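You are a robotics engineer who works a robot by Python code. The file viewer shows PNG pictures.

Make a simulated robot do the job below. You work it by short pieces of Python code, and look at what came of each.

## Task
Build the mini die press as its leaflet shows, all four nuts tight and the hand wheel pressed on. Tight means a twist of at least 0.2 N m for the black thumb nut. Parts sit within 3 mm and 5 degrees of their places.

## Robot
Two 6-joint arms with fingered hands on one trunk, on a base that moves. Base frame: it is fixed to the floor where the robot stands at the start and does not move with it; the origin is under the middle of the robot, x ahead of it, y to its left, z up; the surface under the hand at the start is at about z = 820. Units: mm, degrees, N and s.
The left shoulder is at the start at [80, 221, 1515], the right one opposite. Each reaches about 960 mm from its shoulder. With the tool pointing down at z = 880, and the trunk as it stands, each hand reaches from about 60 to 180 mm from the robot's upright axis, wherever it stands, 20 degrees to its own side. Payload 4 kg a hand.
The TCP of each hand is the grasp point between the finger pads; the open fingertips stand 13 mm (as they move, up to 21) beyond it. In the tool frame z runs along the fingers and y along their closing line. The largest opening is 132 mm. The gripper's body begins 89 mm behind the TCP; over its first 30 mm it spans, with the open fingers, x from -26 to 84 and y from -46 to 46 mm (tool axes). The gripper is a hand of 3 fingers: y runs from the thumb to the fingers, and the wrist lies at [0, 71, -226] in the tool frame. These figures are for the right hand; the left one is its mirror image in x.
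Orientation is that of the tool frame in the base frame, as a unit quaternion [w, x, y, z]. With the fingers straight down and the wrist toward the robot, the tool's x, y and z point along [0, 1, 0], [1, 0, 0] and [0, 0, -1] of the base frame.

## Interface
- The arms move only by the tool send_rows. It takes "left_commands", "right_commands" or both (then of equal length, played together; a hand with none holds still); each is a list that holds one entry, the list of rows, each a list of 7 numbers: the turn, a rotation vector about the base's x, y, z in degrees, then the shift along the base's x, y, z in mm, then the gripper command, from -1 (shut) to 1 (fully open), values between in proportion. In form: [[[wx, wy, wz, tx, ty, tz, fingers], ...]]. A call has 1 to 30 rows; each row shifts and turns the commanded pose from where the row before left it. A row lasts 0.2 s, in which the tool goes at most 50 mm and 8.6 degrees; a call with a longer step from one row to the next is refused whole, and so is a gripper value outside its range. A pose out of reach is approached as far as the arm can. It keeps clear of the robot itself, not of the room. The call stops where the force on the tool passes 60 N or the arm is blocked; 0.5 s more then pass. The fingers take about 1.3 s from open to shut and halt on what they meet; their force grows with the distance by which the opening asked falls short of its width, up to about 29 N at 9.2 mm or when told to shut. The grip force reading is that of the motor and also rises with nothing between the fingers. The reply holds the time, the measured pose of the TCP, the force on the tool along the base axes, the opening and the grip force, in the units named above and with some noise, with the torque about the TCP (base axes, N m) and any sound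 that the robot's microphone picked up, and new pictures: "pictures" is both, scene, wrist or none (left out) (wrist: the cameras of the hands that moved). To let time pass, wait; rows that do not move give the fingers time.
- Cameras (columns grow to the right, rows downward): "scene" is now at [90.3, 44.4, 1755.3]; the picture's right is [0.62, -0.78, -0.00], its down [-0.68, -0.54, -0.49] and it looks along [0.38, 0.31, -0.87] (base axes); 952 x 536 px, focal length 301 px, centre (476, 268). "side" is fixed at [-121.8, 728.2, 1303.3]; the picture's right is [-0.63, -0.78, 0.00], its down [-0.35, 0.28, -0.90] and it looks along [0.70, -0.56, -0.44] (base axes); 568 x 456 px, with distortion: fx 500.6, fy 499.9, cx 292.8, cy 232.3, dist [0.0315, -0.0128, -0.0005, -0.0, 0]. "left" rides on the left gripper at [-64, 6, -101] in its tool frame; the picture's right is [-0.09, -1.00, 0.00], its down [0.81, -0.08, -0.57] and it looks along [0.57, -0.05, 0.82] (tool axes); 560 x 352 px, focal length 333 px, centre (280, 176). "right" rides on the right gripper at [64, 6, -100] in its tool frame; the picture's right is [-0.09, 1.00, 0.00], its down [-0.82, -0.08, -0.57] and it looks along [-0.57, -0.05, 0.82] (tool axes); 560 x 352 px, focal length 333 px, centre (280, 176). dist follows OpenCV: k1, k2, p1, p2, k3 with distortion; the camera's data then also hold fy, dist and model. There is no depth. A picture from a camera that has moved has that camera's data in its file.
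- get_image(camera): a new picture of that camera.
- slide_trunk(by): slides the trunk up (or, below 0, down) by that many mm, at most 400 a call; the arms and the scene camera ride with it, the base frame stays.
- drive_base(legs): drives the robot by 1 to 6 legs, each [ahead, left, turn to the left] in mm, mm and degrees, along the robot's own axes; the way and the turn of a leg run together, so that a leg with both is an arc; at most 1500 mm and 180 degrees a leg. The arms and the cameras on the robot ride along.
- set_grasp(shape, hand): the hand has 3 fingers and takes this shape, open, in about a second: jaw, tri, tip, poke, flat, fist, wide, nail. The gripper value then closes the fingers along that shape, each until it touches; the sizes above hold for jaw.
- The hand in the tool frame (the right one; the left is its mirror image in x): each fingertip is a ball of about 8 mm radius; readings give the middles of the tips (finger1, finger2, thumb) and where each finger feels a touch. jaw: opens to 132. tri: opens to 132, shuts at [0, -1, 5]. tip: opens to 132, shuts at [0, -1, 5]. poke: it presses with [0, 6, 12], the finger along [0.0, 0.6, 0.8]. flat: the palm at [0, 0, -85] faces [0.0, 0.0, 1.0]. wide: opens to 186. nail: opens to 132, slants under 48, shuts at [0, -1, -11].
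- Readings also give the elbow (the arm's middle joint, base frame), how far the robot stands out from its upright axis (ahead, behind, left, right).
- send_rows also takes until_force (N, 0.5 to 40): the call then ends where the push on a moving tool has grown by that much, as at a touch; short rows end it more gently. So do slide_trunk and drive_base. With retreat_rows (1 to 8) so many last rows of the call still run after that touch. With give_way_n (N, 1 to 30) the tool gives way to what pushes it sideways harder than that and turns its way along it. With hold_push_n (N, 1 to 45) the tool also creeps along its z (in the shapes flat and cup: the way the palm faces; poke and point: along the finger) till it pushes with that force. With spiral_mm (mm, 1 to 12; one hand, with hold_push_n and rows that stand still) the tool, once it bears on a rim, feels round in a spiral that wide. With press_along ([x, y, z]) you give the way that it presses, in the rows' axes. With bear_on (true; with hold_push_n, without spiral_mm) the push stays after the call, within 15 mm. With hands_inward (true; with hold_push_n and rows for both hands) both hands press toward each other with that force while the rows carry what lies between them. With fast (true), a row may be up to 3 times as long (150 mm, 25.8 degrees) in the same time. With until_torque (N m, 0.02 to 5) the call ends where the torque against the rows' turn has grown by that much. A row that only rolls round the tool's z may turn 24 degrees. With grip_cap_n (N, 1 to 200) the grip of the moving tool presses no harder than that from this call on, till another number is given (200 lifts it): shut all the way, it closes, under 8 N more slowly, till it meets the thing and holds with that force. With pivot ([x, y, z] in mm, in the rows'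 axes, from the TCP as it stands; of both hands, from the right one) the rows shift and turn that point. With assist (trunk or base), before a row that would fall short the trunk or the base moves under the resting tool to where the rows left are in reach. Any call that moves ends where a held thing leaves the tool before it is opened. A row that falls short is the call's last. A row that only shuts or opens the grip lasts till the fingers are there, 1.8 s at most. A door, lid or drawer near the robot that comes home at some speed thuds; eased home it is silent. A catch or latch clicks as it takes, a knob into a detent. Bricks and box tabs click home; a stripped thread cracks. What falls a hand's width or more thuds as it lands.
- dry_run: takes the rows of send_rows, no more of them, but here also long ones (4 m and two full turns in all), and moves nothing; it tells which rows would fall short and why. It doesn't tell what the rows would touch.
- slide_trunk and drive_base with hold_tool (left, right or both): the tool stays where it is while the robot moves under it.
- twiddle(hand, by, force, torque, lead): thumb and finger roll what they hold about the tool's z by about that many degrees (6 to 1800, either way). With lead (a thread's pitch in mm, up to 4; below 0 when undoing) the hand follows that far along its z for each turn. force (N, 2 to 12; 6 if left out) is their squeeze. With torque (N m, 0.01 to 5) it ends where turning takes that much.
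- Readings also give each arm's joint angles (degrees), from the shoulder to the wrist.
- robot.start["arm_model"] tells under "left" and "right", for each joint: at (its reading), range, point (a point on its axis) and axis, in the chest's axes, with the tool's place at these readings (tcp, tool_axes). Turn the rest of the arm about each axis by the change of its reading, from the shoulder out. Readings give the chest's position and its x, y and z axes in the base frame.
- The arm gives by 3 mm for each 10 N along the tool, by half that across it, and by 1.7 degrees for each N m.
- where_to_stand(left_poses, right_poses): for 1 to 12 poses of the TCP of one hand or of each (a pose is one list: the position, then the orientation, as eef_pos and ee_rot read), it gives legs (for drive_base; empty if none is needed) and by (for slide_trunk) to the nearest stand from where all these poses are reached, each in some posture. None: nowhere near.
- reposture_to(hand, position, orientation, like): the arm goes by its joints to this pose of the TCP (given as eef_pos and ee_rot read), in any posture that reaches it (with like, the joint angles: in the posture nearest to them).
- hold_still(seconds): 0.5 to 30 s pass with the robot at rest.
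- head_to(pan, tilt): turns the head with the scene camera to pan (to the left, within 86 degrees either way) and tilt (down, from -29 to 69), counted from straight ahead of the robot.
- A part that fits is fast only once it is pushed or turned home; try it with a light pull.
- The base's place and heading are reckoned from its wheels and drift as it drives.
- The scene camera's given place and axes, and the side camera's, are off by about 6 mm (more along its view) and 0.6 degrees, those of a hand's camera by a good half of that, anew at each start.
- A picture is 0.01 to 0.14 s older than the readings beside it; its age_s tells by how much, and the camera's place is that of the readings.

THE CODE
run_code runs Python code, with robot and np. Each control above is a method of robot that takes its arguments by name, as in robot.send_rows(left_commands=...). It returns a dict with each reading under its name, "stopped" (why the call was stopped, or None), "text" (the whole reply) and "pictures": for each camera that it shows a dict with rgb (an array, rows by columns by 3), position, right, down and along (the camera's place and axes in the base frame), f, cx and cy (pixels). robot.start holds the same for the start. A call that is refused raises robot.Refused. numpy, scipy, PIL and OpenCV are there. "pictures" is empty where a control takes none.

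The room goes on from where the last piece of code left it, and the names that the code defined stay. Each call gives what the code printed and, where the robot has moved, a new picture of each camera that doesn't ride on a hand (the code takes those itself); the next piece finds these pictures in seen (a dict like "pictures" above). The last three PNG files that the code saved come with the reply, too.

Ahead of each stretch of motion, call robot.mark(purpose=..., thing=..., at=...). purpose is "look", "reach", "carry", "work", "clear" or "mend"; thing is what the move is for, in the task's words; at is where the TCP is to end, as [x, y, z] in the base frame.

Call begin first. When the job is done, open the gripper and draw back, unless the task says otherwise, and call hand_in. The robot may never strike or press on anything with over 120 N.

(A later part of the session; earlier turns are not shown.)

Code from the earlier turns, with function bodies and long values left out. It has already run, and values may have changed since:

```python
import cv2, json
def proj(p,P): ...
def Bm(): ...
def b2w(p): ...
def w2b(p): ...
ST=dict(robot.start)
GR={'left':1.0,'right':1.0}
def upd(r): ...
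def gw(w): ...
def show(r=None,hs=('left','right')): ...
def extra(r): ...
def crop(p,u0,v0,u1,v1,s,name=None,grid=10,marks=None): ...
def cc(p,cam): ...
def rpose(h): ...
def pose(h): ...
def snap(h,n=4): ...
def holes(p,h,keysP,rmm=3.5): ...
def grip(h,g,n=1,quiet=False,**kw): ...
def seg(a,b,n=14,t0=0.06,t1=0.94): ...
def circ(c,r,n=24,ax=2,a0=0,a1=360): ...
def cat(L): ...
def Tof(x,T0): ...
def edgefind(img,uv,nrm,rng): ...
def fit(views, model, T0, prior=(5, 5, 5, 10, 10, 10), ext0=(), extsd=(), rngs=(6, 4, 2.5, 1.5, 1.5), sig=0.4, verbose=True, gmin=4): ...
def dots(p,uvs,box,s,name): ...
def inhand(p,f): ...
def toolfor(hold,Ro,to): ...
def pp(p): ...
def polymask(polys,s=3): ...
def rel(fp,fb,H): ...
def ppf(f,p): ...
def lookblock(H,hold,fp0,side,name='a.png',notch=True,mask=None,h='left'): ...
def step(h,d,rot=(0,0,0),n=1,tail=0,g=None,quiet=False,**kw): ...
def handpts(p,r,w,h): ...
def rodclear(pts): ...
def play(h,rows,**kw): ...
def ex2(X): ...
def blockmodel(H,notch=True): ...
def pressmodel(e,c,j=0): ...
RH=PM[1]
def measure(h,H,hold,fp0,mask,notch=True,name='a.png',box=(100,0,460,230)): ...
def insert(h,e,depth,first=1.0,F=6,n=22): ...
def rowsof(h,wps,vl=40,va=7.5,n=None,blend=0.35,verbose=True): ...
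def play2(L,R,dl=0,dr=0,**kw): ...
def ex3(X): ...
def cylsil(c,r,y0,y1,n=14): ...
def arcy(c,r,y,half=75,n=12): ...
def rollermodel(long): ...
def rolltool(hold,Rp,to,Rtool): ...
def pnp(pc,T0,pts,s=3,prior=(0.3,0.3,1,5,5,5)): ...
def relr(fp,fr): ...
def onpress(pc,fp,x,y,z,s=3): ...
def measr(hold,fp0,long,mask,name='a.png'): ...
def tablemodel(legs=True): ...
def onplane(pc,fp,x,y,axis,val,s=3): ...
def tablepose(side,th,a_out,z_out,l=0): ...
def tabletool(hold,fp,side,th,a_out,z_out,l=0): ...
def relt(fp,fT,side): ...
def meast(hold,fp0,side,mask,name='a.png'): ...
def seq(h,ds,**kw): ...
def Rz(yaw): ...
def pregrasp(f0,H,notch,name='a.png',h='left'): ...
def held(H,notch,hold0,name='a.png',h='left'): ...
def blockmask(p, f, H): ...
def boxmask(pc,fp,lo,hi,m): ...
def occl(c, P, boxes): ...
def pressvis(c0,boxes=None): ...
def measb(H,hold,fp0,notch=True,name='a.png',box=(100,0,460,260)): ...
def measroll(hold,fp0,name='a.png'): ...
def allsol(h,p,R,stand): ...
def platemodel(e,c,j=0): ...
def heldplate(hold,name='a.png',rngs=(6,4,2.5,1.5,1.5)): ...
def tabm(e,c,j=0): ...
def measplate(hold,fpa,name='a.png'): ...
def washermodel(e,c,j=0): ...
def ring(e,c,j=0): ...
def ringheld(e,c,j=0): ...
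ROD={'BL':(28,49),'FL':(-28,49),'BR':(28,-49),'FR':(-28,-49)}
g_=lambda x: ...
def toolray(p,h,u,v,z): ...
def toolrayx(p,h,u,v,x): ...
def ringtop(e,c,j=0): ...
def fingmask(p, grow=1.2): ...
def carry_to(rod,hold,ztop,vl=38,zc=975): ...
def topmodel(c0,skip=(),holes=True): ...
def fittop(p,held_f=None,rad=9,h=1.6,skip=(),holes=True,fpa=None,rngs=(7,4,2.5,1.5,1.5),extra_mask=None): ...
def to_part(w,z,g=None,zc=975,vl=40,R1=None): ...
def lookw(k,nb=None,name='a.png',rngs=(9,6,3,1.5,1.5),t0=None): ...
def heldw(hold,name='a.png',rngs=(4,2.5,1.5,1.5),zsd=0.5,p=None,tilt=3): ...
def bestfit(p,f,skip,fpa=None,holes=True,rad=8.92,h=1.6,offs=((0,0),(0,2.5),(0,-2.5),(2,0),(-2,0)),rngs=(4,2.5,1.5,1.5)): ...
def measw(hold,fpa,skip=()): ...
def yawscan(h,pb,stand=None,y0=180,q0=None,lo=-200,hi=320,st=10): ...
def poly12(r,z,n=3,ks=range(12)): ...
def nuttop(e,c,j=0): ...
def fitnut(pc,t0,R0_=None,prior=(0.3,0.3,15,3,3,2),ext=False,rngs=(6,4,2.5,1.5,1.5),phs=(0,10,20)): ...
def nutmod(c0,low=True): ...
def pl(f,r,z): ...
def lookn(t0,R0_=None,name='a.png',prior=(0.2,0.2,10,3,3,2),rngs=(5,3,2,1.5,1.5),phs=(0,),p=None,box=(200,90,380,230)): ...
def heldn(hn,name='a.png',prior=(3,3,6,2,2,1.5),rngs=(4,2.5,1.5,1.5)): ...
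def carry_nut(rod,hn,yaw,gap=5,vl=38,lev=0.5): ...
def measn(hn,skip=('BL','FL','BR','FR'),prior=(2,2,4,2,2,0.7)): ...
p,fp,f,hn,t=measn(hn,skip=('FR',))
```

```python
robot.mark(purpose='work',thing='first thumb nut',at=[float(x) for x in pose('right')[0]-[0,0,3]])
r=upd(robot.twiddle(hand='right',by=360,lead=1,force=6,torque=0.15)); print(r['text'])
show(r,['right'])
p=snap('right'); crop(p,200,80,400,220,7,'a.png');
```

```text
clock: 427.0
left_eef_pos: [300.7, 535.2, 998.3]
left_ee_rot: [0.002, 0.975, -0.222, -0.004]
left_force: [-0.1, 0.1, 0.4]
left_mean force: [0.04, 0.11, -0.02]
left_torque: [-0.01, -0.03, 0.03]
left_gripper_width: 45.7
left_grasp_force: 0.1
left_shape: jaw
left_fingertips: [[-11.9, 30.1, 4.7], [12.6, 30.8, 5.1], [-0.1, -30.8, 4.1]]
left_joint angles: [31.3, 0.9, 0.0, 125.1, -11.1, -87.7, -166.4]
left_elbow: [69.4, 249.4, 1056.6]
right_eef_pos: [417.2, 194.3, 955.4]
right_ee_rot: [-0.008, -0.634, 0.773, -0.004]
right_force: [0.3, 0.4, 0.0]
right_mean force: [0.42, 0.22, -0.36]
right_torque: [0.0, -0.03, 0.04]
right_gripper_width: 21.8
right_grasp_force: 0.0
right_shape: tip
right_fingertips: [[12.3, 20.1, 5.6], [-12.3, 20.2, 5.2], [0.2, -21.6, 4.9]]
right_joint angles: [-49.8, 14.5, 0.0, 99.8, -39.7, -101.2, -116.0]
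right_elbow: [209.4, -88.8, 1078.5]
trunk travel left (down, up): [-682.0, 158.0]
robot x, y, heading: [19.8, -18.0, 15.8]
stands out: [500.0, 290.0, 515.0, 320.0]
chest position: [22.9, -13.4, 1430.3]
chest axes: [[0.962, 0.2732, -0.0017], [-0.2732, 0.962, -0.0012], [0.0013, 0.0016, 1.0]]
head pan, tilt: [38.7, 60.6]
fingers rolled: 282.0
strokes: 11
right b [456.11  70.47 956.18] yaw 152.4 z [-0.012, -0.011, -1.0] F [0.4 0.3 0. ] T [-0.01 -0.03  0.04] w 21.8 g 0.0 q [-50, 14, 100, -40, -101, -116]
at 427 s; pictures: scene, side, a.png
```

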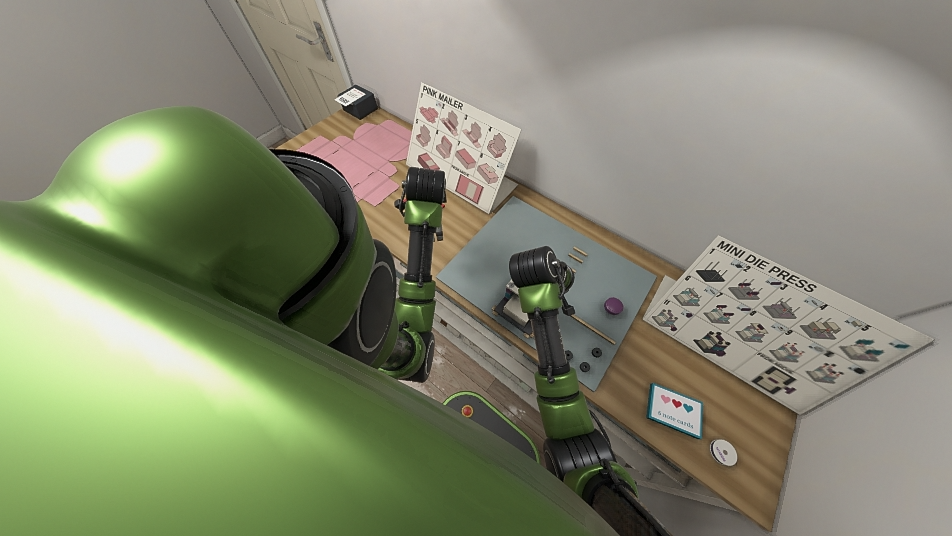

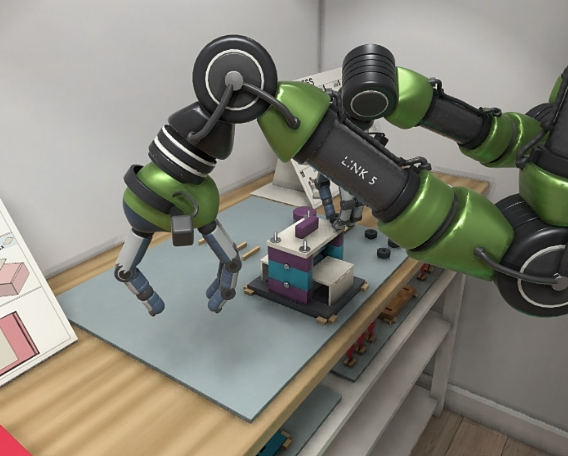

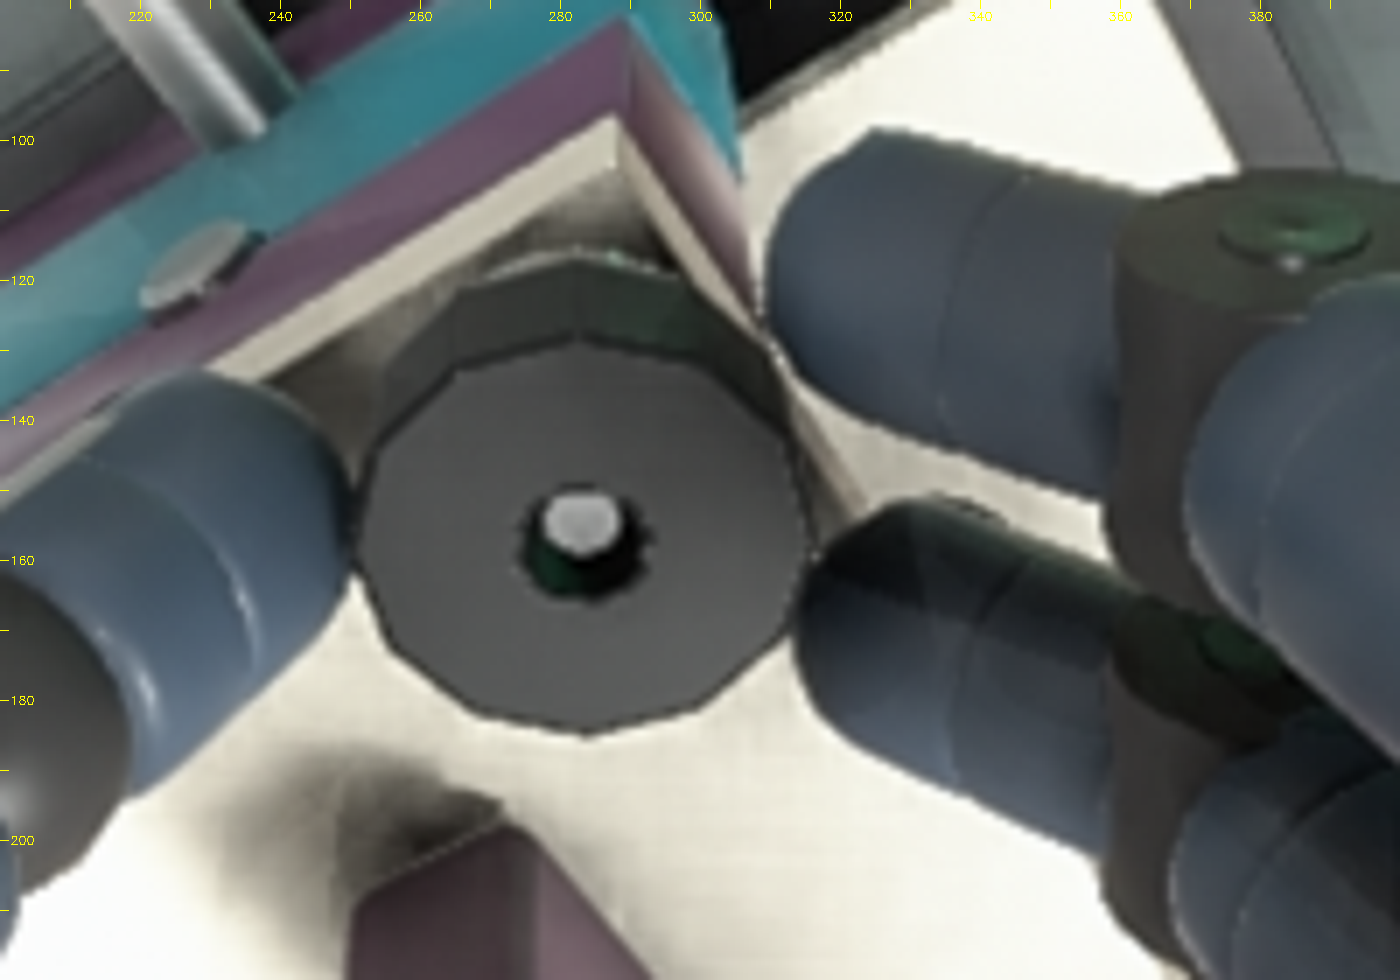

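```python
GR['right']=gw(22)
def tipdepth(p,f,d0):
    # depth of the rod's tip under the nut's top, from the bright disc in the hole
    pc=cc(p,'right'); g=p['rgb'].astype(float).mean(2); best=None
    from scipy.ndimage import map_coordinates as mc
    hole_=cv2.convexHull(proj(pc,circ([0,0,0],3.2,24)[0]@f['R'].T+f['t']).astype(np.float32))
    for d in np.arange(d0-3,d0+3,0.05):
        c=f['t']-[0,0,d]; a=proj(pc,circ([0,0,0],1.75,24)[0]+c); b=proj(pc,circ([0,0,0],2.45,24)[0]+c)
        k=np.array([d<0.3 or cv2.pointPolygonTest(hole_,tuple(map(float,q)),False)>0 for q in b])
        if k.sum()<6: continue
        s=(mc(g,(a[k]-0.5).T[::-1],order=1)-mc(g,(b[k]-0.5).T[::-1],order=1)).mean()
        if best is None or s>best[0]: best=(s,d)
    return best
def nutstate(rod,ztop,skip=(),name='a.png'):
    p=snap('right',6); t0=pp([*ROD[rod],ztop]); 
    t0=p['P']+p['R']@np.array([0,1.3,1.5]) if np.linalg.norm(t0-p['P'])<6 else t0
    p,f,hh=lookn(t0,p=p,name=None,prior=(0.5,0.5,10,3,3,2),phs=(0,10,20))
    fp=bestfit(p,f,tuple(skip)+(rod,),rad=13,h=15,holes=False); t=fp['R'].T@(f['t']-fp['t']); print('nut top in press',t,'tip depth',tipdepth(p,f,max(t[2]-RH,0)))
    if name: dots(p,fp['uv']+f['uv'],(100,0,500,352),3.4,name)
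    return p,fp,f,hh,t
p,fp,f,hn,t=nutstate('FR',112.5)
```

```text
fit n 64 med 0.17 inl 0.88 x [ 0.13 -0.51 -2.38  1.03 -0.22  0.66] sd [0.42 0.64 1.29 0.14 0.21 0.42]
nut [455.97  70.83 955.34] in hand [-0.27  0.29  0.83] normal [-0.01 -0.    1.  ] phase 27.6
fit n 95 med 0.13 inl 0.87 x [ 0.05 -0.1  -0.06  3.4  -0.36  0.38] sd [0.09 0.15 0.09 0.28 0.27 0.18]
press [483.8  119.64 842.38]
nut top in press [-27.58 -48.73 113.06] tip depth (np.float64(108.16919640922782), np.float64(3.109647960627657))
at 427 s; pictures: a.png
```

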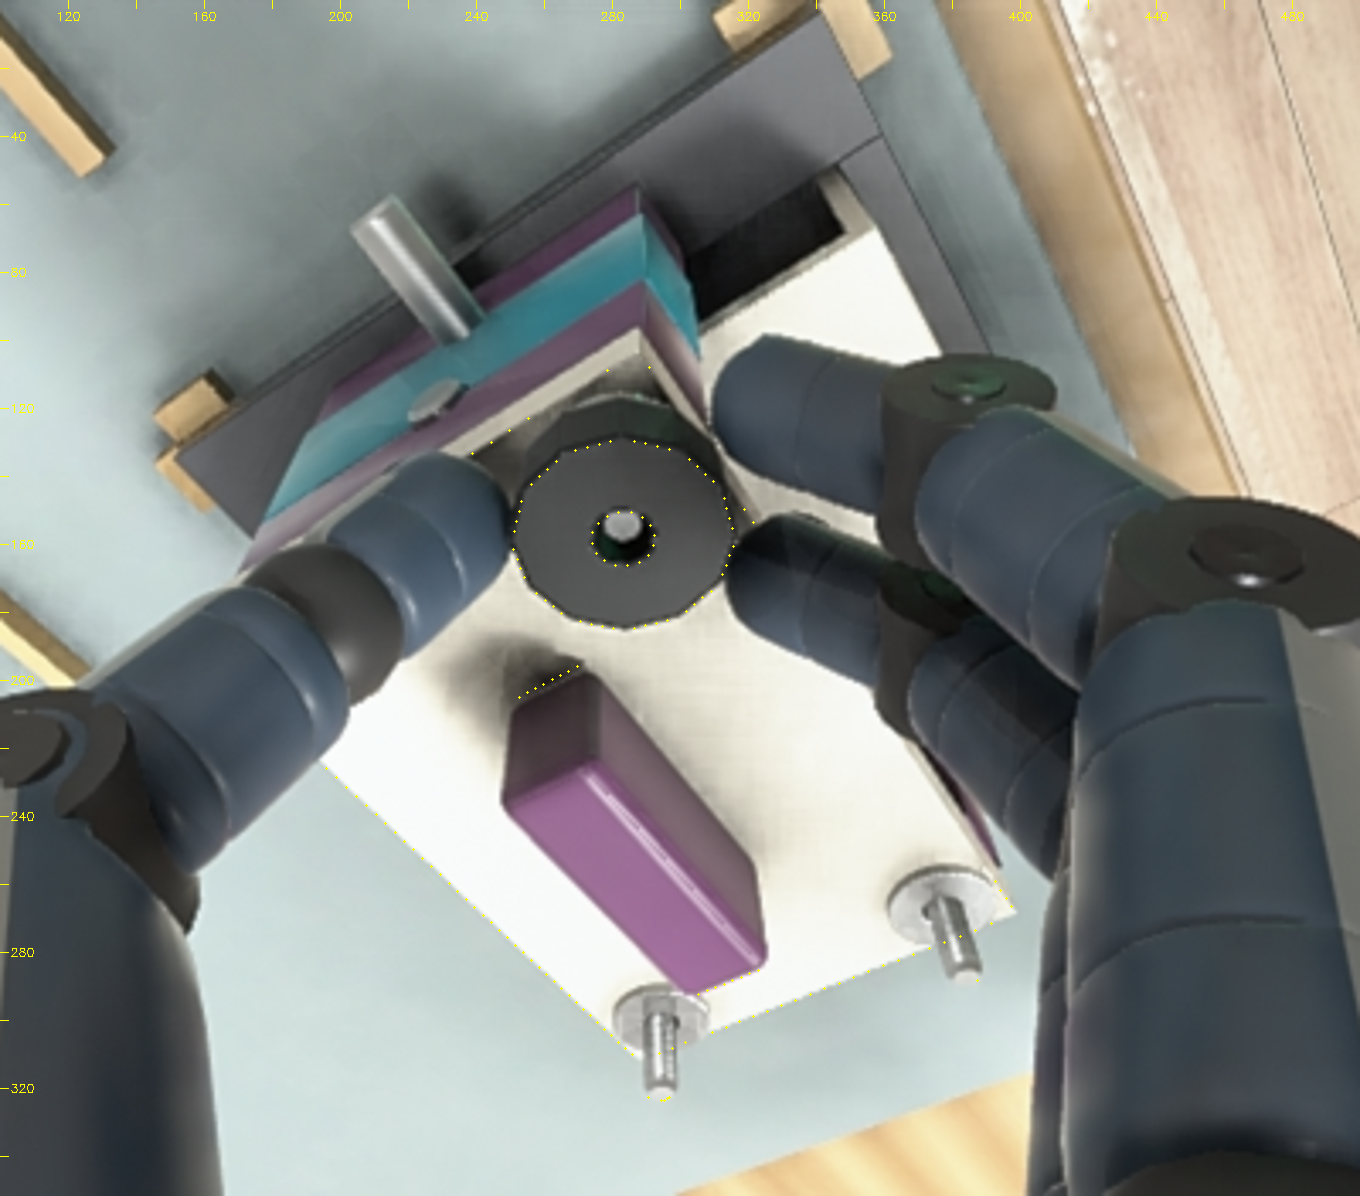

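```python
def yawnow():
    P,R=pose('right'); Rr=Bm().T@R; return np.degrees(np.arctan2(Rr[1,1],Rr[0,1]))%360
def rollrows(ang,g,per=14):
    z=pose('right')[1][:,2]; n=int(np.ceil(abs(ang)/per))
    return [[*map(float,z*ang/n),0,0,0,g]]*n
GO=gw(26)
def rd(r):
    P,R=pose('right'); T=np.array(r['right_torque']); F=w2b(r['right_force'])
    print('t',r['clock'],'yaw %.1f'%yawnow(),'b',w2b(P),'F',F,'Tz %.2f'%T[2],'w',r['right_gripper_width'],'g',r['right_grasp_force'],r['stopped'] or '',[l for l in r['text'].split('\n') if 'sound' in l or 'hear' in l or 'click' in l or 'crack' in l])
def back(y1,d=(0,0,0)):
    rows=[[0,0,0,0,0,0,GO]]+rollrows(yawnow()-y1,GO,17)
    if np.linalg.norm(d)>0.05: rows+=[[0,0,0,*map(float,b2w(d)),GO]]
    r=play('right',rows); return r
def fwd(y1,cap=8,per=14,tq=0.15):
    r=play('right',[[0,0,0,0,0,0,-1]]+rollrows(yawnow()-y1,-1,per),grip_cap_n=cap,until_torque=tq); return r
r=back(205); rd(r)
p,f,hh=lookn(f['t'],f['R'],name=None,phs=(0,10,20),prior=(0.5,0.5,10,3,3,2))
r=fwd(137); rd(r); extra(r)
p,fp,f,hn,t=nutstate('FR',112.8)
```

```text
t 428.9 yaw 204.7 b [454.14  72.49 954.74] F [ 0.3 -0.4 -1. ] Tz 0.01 w 23.6 g 0.0  []
fit n 61 med 0.1 inl 0.87 x [ 0.2   0.11  0.77 -1.91  1.63 -0.04] sd [0.44 0.39 1.09 0.1  0.21 0.37]
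nut [454.13  72.54 955.29] in hand [-0.05 -0.01 -0.55] normal [-0.01 -0.01  1.  ] phase 28.4
t 430.9 yaw 137.3 b [457.08  71.24 954.29] F [-0.79 -1.64 -0.9 ] Tz 0.02 w 16.1 g 8.2  []
  | right_touch: [[8.0, 11.2, 4.7], [-8.7, 12.4, 4.7], [-1.1, -11.2, 4.0]]
  | right joints allow a turn about the tool's z of: [10.0, -70.0]
fit n 50 med 0.16 inl 0.82 x [ -2.24   0.04 -11.92  -1.18  -0.56   3.78] sd [0.68 0.44 1.48 0.28 0.17 0.55]
nut [455.06  71.34 956.56] in hand [ 1.33  1.54 -2.26] normal [-0.    0.04  1.  ] phase 28.1
fit n 85 med 0.14 inl 0.84 x [-0.02 -0.01 -0.15  2.25  1.17 -1.11] sd [0.11 0.14 0.13 0.31 0.38 0.29]
press [484.65 121.17 840.89]
nut top in press [-29.45 -49.96 115.66] tip depth (np.float64(58.69131986646028), np.float64(2.704846387775236))
at 431 s; pictures: scene, side, a.png
```

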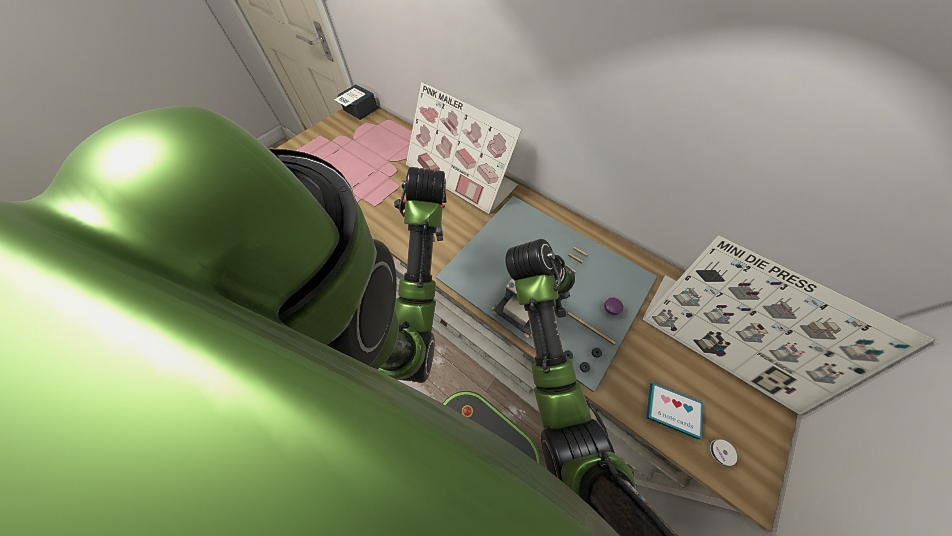

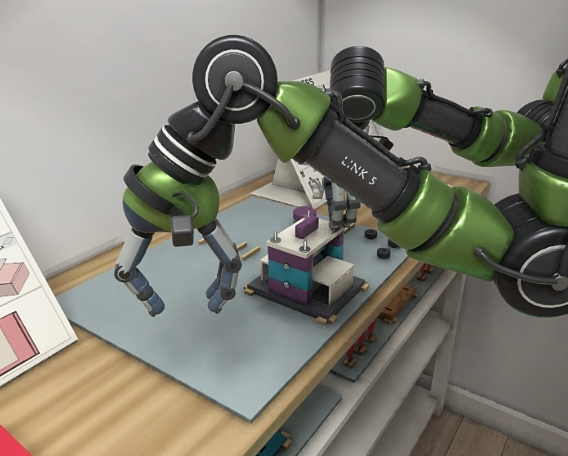

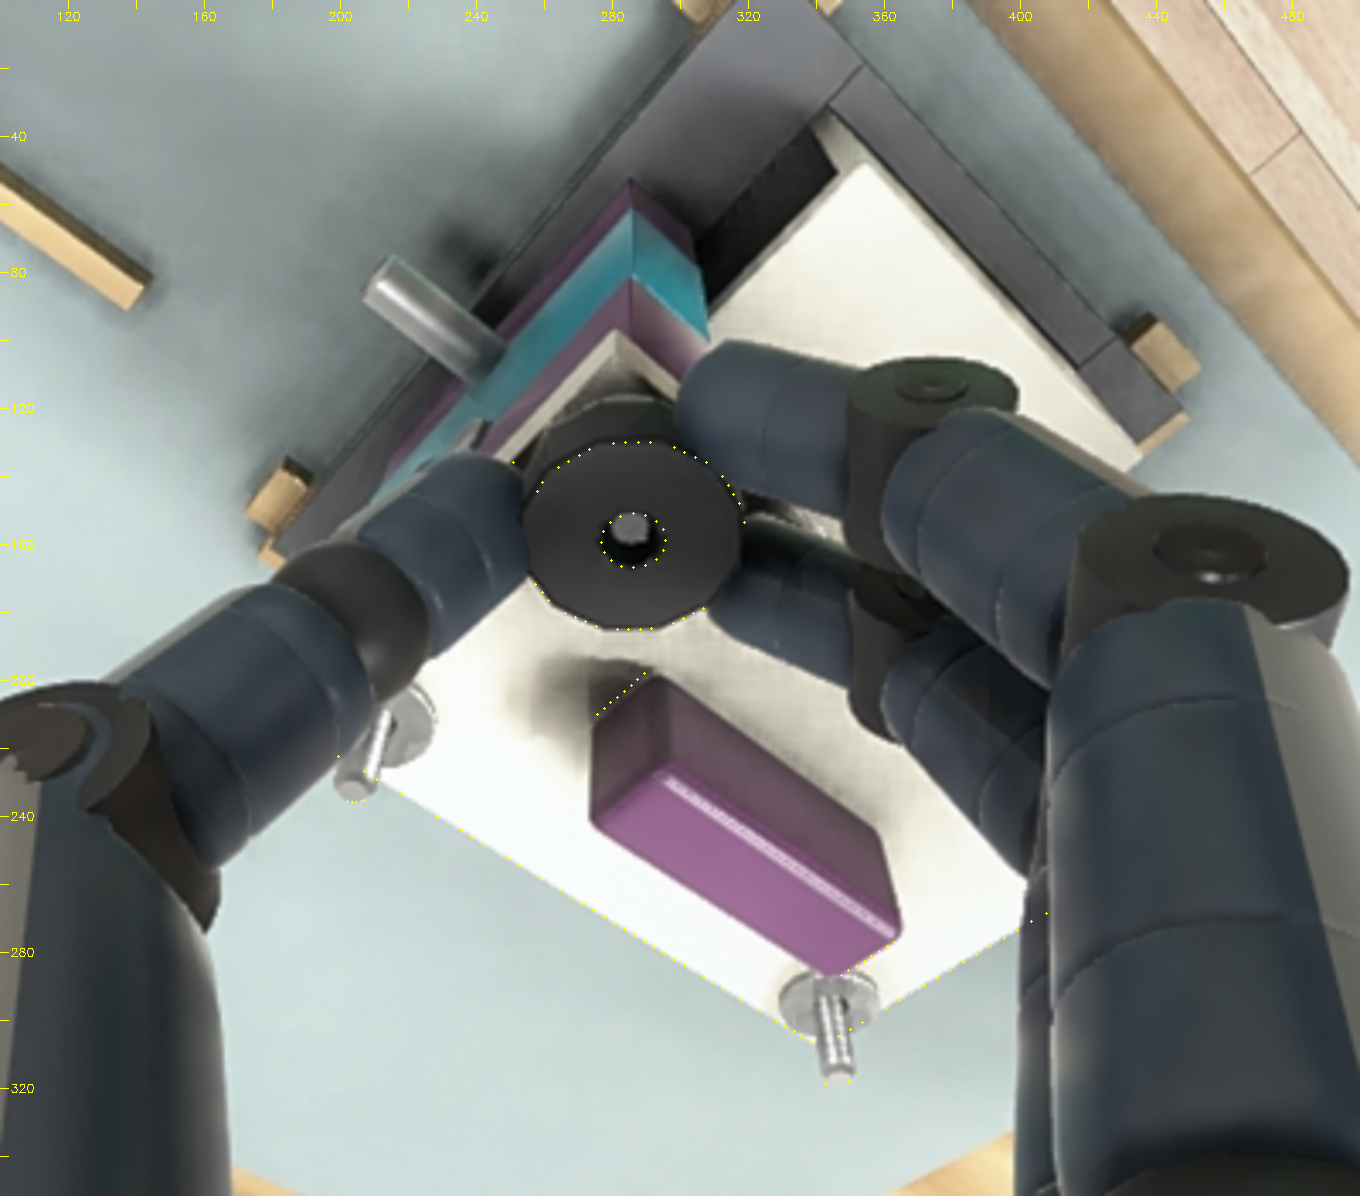

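```python
def quickdepth(d0,hand='right'):
    import io,contextlib
    s=io.StringIO()
    with contextlib.redirect_stdout(s):
        p=snap('right',3); p,f,hh=lookn(p['P']+p['R']@np.array([0,0.6,0.8]),p=p,name=None,prior=(0.3,0.3,10,2,2,0.7),phs=(0,10,20))
    x=w2b(f['R'][:,0]); td=tipdepth(p,f,d0)
    print('   nut in hand',hh[1],'phase %.1f'%(np.degrees(np.arctan2(x[1],x[0]))%30),'tip depth',None if td is None else np.round(td,2)); return p,f,hh
for i in range(8):
    r=back(202,(0,0,-0.5) if i in(3,7) else (0,0,0))
    if i%2==0: quickdepth(2)
    r=fwd(144,per=15); rd(r)
    if r['stopped']: break
p=snap('right'); crop(p,200,80,400,220,7,'a.png');
```

```text
nut in hand [-1.67  0.5  -0.71] phase 27.9 tip depth [148.91   2.9 ]
t 435.5 yaw 144.1 b [454.4   69.97 954.22] F [-1.69 -4.71  0.3 ] Tz 0.02 w 13.7 g 7.9  []
t 440.7 yaw 143.7 b [455.19  70.37 955.85] F [-2.82 -3.24 -0.8 ] Tz 0.04 w 14.9 g 8.3  []
   nut in hand [-0.91 -0.18  0.27] phase 5.2 tip depth [145.57   2.4 ]
t 445.9 yaw 143.8 b [454.35  70.88 955.61] F [-2.34 -2.65  0.2 ] Tz 0.04 w 14.8 g 8.4  []
t 450.2 yaw 144.1 b [455.97  71.21 953.79] F [-0.86 -0.79 -0.2 ] Tz 0.04 w 15.4 g 8.4  []
   nut in hand [-0.95  0.98 -1.01] phase 19.3 tip depth [142.46   2.15]
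t 454.8 yaw 143.7 b [455.14  70.63 954.66] F [-2.25 -4.13  0.3 ] Tz -0.01 w 16.4 g 8.1  []
t 459.3 yaw 144.0 b [456.17  71.54 954.64] F [-0.22 -0.77 -0.7 ] Tz 0.01 w 16.5 g 7.8  []
   nut in hand [-0.57  0.49  0.44] phase 24.6 tip depth [135.57   2.1 ]
t 463.5 yaw 143.9 b [456.35  71.45 955.61] F [ 0.14 -2.02 -1.  ] Tz 0.00 w 14.2 g 7.9  []
t 467.9 yaw 144.1 b [455.13  70.38 953.95] F [-2.17 -2.8  -0.3 ] Tz 0.03 w 13.3 g 7.7  []
at 468 s; pictures: scene, side, a.png
```

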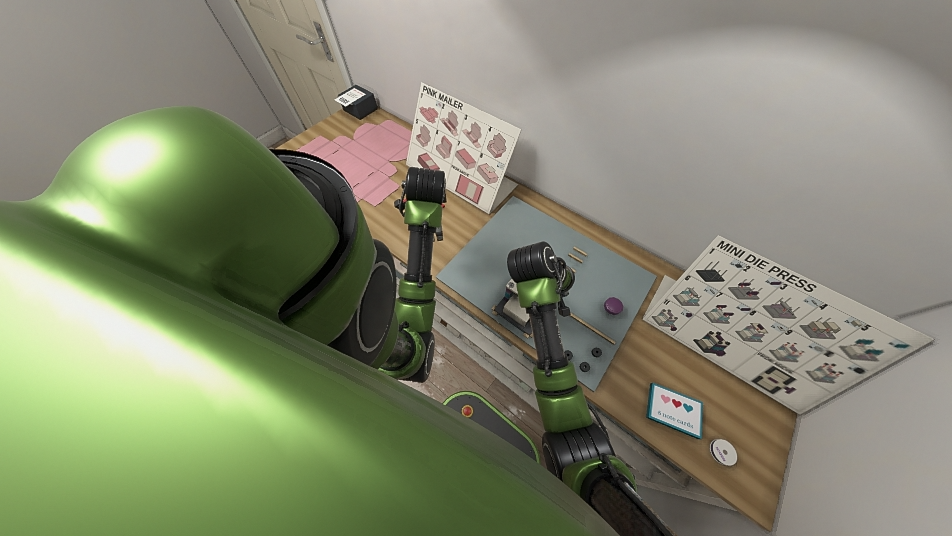

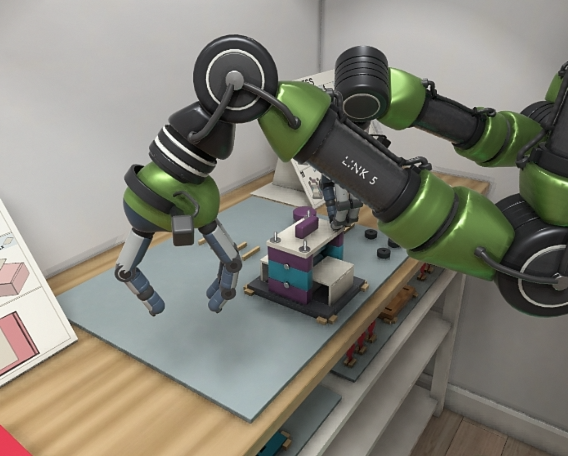

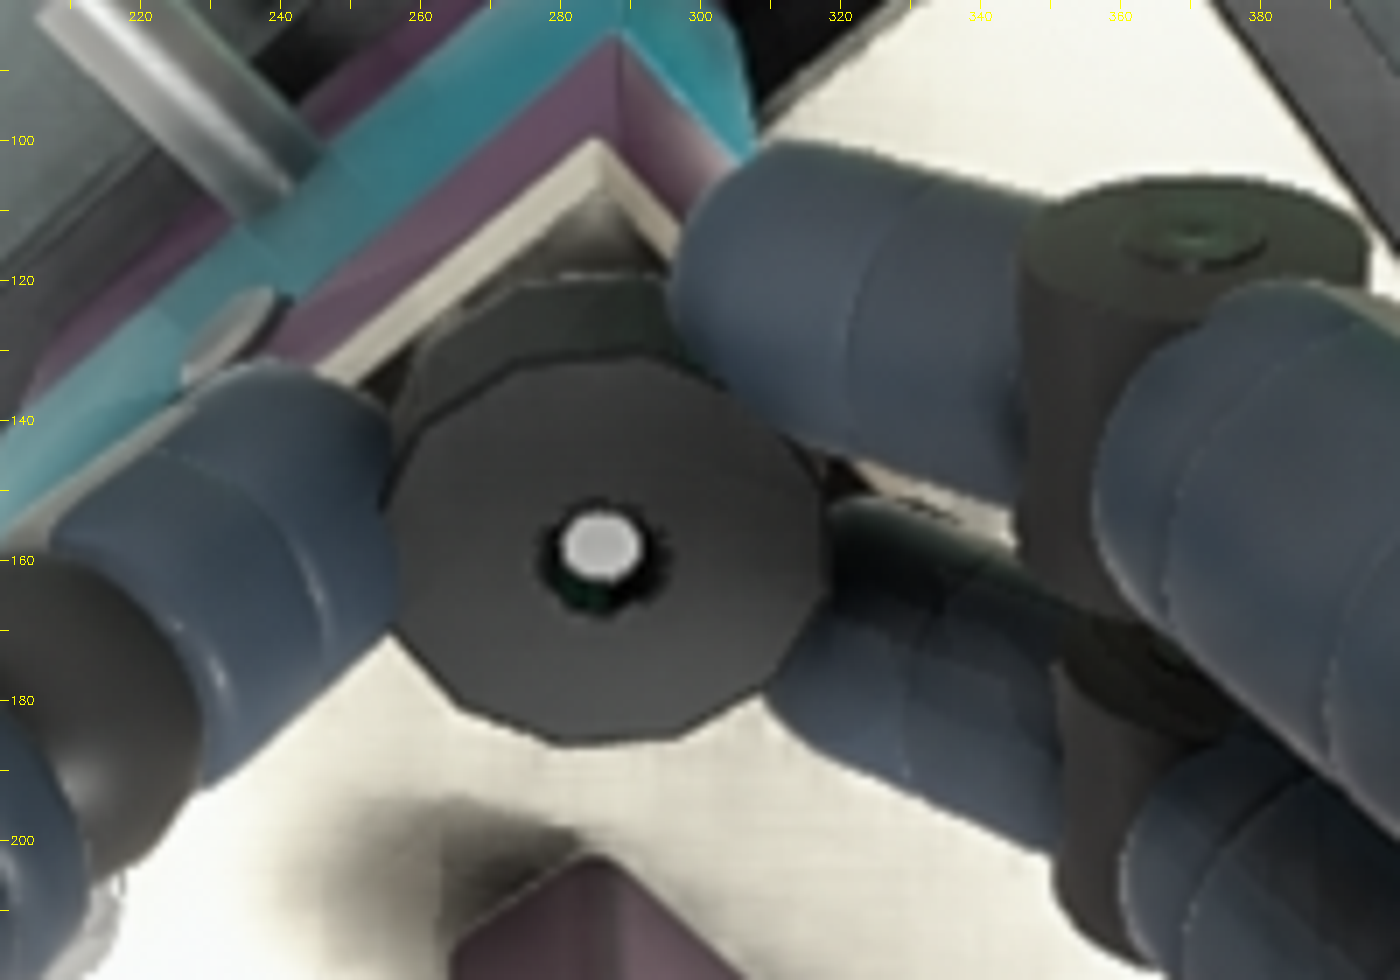

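```python
def back(y1,d=(0,0,0)):
    rows=[[0,0,0,0,0,0,GO]]+rollrows(yawnow()-y1,GO,21)
    if np.linalg.norm(d)>0.05: rows+=[[0,0,0,*map(float,b2w(d)),GO]]
    r=play('right',rows); return r
for i in range(10):
    r=back(203,(-0.6,-0.2,0) if i==0 else (0,0,0))
    if i%2==0: quickdepth(1)
    r=fwd(141,per=16); rd(r)
    if r['stopped'] or abs(r['right_torque'][2])>0.1: break
p=snap('right'); crop(p,200,80,400,220,7,'a.png');
```

```text
nut in hand [-0.62 -1.29  0.1 ] phase 9.2 tip depth [139.32   1.75]
t 472.2 yaw 140.9 b [452.98  71.43 953.27] F [-4.45  0.47  0.3 ] Tz 0.06 w 16.4 g 8.0  []
t 477.2 yaw 141.0 b [453.16  70.84 953.31] F [-4.43 -0.89 -0.1 ] Tz 0.05 w 19.4 g 8.1  []
   nut in hand [0.   0.5  0.14] phase 0.1 tip depth [134.98   1.5 ]
t 481.0 yaw 140.6 b [454.4   71.33 952.58] F [-2.93 -0.39  0.  ] Tz 0.01 w 19.2 g 8.3  []
t 485.6 yaw 140.9 b [455.51  69.87 954.11] F [0.08 2.06 0.  ] Tz -0.03 w 16.9 g 8.1  []
   nut in hand [-1.32  0.61  1.18] phase 3.2 tip depth [134.27   1.3 ]
t 489.6 yaw 140.7 b [453.39  69.64 953.34] F [-1.53 -1.32  0.1 ] Tz 0.06 w 15.5 g 7.8  []
t 493.5 yaw 141.1 b [454.16  70.41 952.91] F [-0.85 -2.56  0.4 ] Tz 0.03 w 16.5 g 7.9  []
   nut in hand [-0.56  0.66  1.4 ] phase 12.3 tip depth [130.57   0.95]
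t 497.8 yaw 140.8 b [454.73  70.55 953.86] F [ 0.2 -1.1  0.4] Tz 0.03 w 16.8 g 7.9  []
t 501.7 yaw 141.1 b [455.35  69.49 953.57] F [-1.72 -1.27 -0.1 ] Tz 0.02 w 15.7 g 8.4  []
   nut in hand [-0.14 -0.82  0.49] phase 14.6 tip depth [129.28   0.6 ]
t 505.9 yaw 141.1 b [455.28  71.59 953.19] F [-1.87  1.8   0.1 ] Tz 0.02 w 16.4 g 7.8  []
t 510.1 yaw 140.9 b [453.77  71.22 952.51] F [-2.97 -0.9   1.  ] Tz -0.01 w 17.2 g 8.2  []
at 510 s; pictures: scene, side, a.png
```

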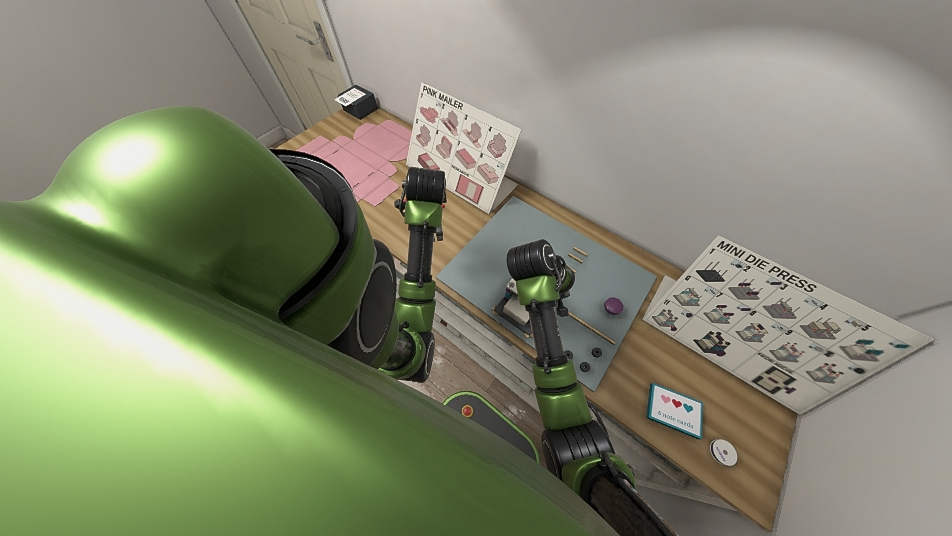

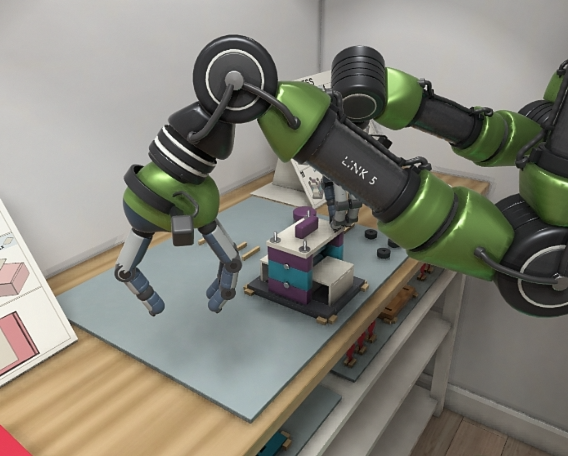

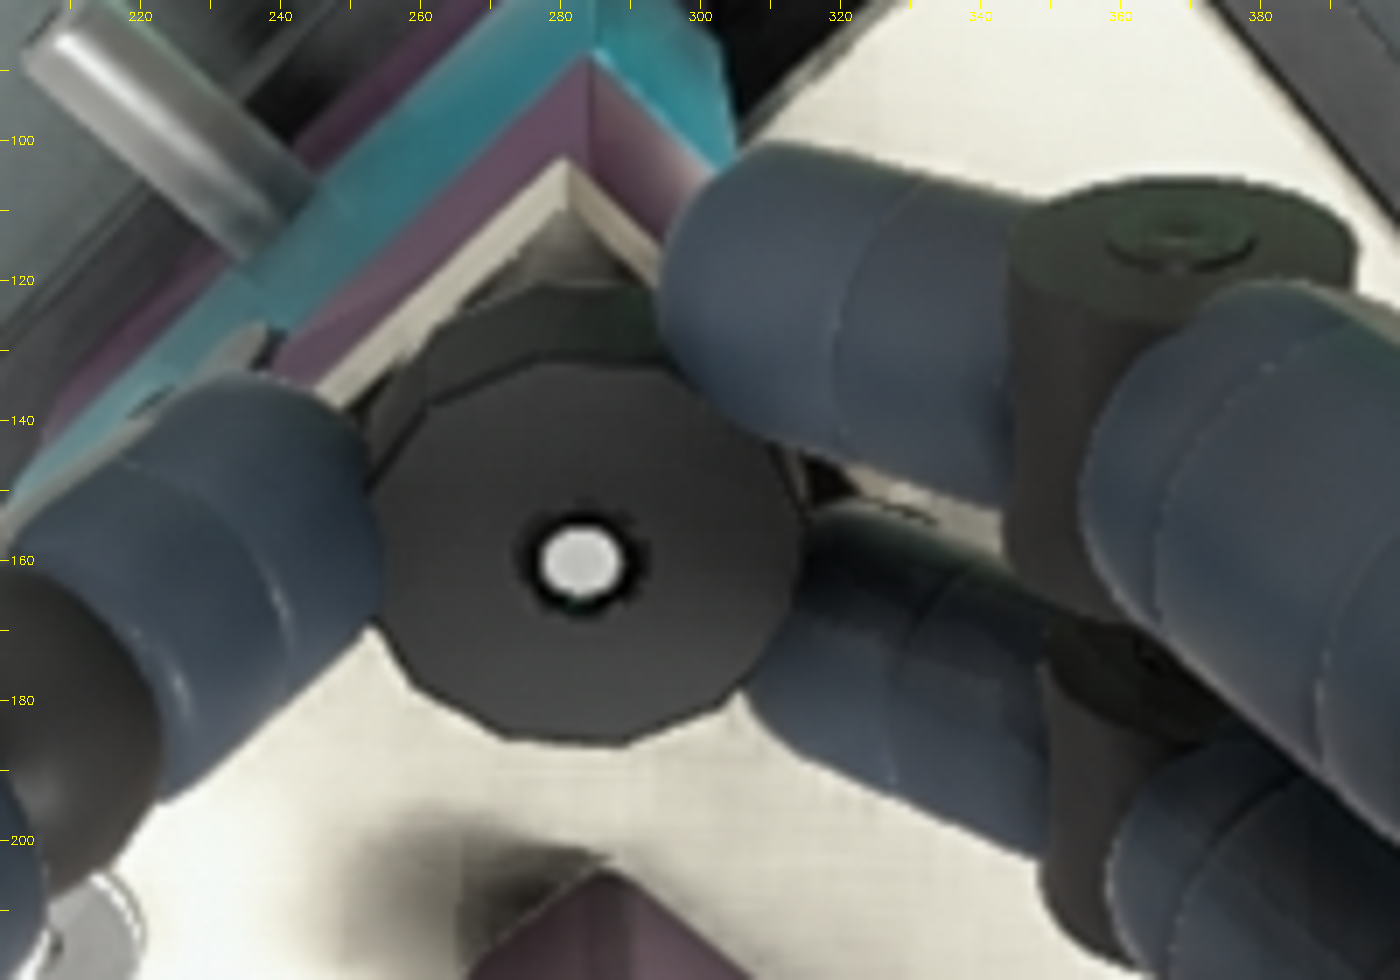

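```python
for i in range(8):
    r=back(203,(-0.4,0,0) if i==0 else (0,0,0))
    quickdepth(0)
    r=fwd(141,per=13,tq=0.12); rd(r)
    if r['stopped'] or abs(r['right_torque'][2])>0.1: break
p=snap('right'); crop(p,200,80,400,220,7,'a.png');
```

```text
nut in hand [-1.24 -0.2   2.34] phase 26.1 tip depth [128.27   0.35]
t 514.6 yaw 141.2 b [453.32  71.64 953.66] F [-2.75 -0.13  0.3 ] Tz 0.06 w 17.2 g 5.7  []
   nut in hand [-0.14 -0.35  0.59] phase 24.5 tip depth [136.41   0.3 ]
t 518.9 yaw 140.9 b [454.01  71.54 952.95] F [-1.8   0.63 -0.1 ] Tz 0.08 w 15.2 g 8.1  []
   nut in hand [-0.64 -1.67  1.96] phase 1.5 tip depth [132.72   0.05]
t 523.3 yaw 141.3 b [453.21  72.26 953.26] F [-2.39  0.39  0.2 ] Tz 0.06 w 18.1 g 7.8  []
   nut in hand [-1.25 -0.78  2.42] phase 12.2 tip depth [130.52   0.05]
t 527.4 yaw 149.5 b [453.11  69.94 953.27] F [ 0.01 -1.04  0.1 ] Tz 0.09 w 17.6 g 7.7 stopped in row 6 (right hand): the torque grew by the amount asked; the commanded pose is now the measured one []
at 527 s; pictures: scene, side, a.png
```

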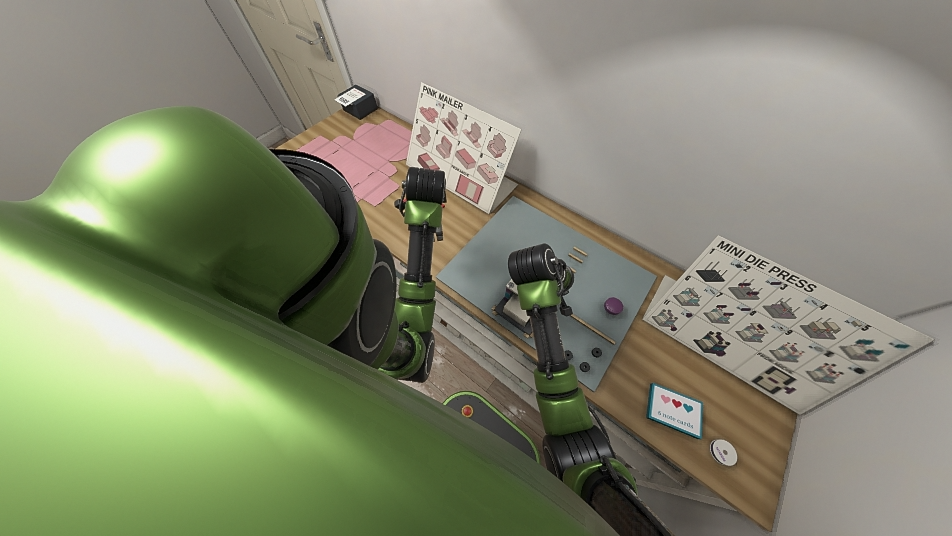

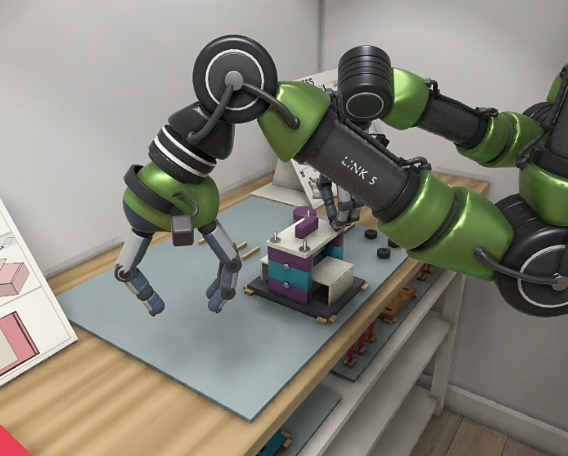

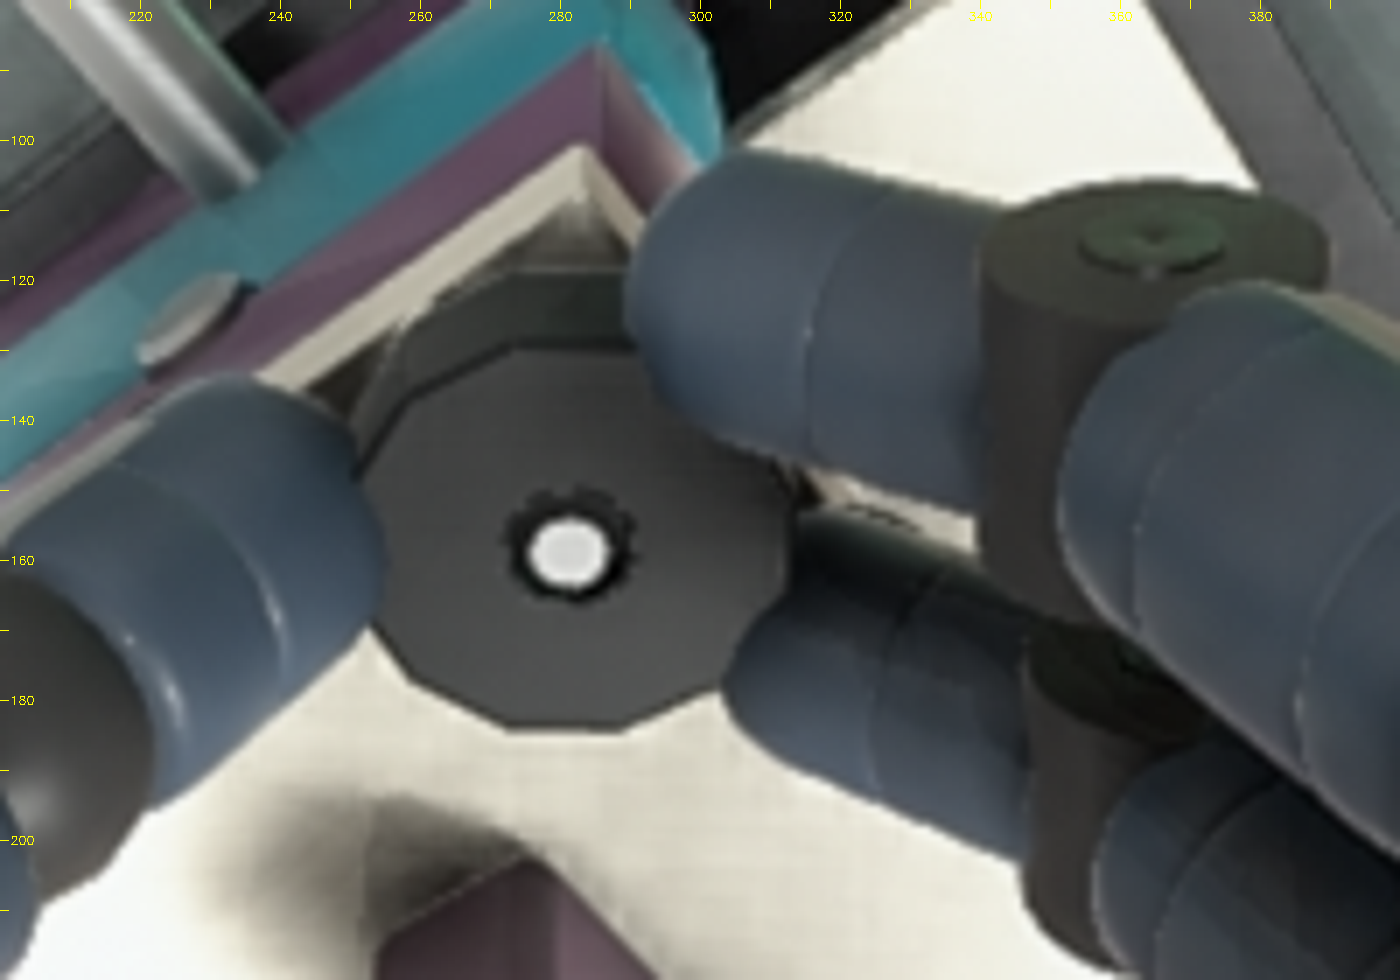

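```python
r=back(200); p,f0,hh=quickdepth(0)
r=play('right',[[0,0,0,0,0,0,-1]]*2,grip_cap_n=20); rd(r)
r=play('right',rollrows(yawnow()-142,-1,3),until_torque=0.3); rd(r); extra(r); print(r['right_torque'],r['right_fingertips'])
p,f1,hh=quickdepth(0)
crop(p,200,80,400,220,7,'a.png');
```

```text
nut in hand [ 0.23 -0.41  1.98] phase 7.9 tip depth [134.06  -0.05]
t 531.8 yaw 199.9 b [452.89  72.41 954.62] F [3.2 2.4 0.1] Tz -0.05 w 17.2 g 20.1  []
t 538.2 yaw 144.0 b [454.03  71.43 953.61] F [ 2.25 -0.14  0.1 ] Tz 0.28 w 17.8 g 19.9 stopped in row 20 (right hand): the torque grew by the amount asked; the commanded pose is now the measured one []
  | right_touch: [[7.1, 8.8, 3.1], [-8.2, 10.3, 5.1], [0.9, -12.3, 3.2]]
  | right joints allow a turn about the tool's z of: [10.0, -70.0]
  | stopped in row 20 (right hand): the torque grew by the amount asked; the commanded pose is now the measured one
[0.0, 0.06, 0.28] [[12.9, 11.7, 3.9], [-11.7, 13.8, 4.8], [-0.6, -18.2, 2.6]]
   nut in hand [-0.68  0.12  0.94] phase 25.1 tip depth [128.68  -0.35]
at 538 s; pictures: scene, side, a.png
```

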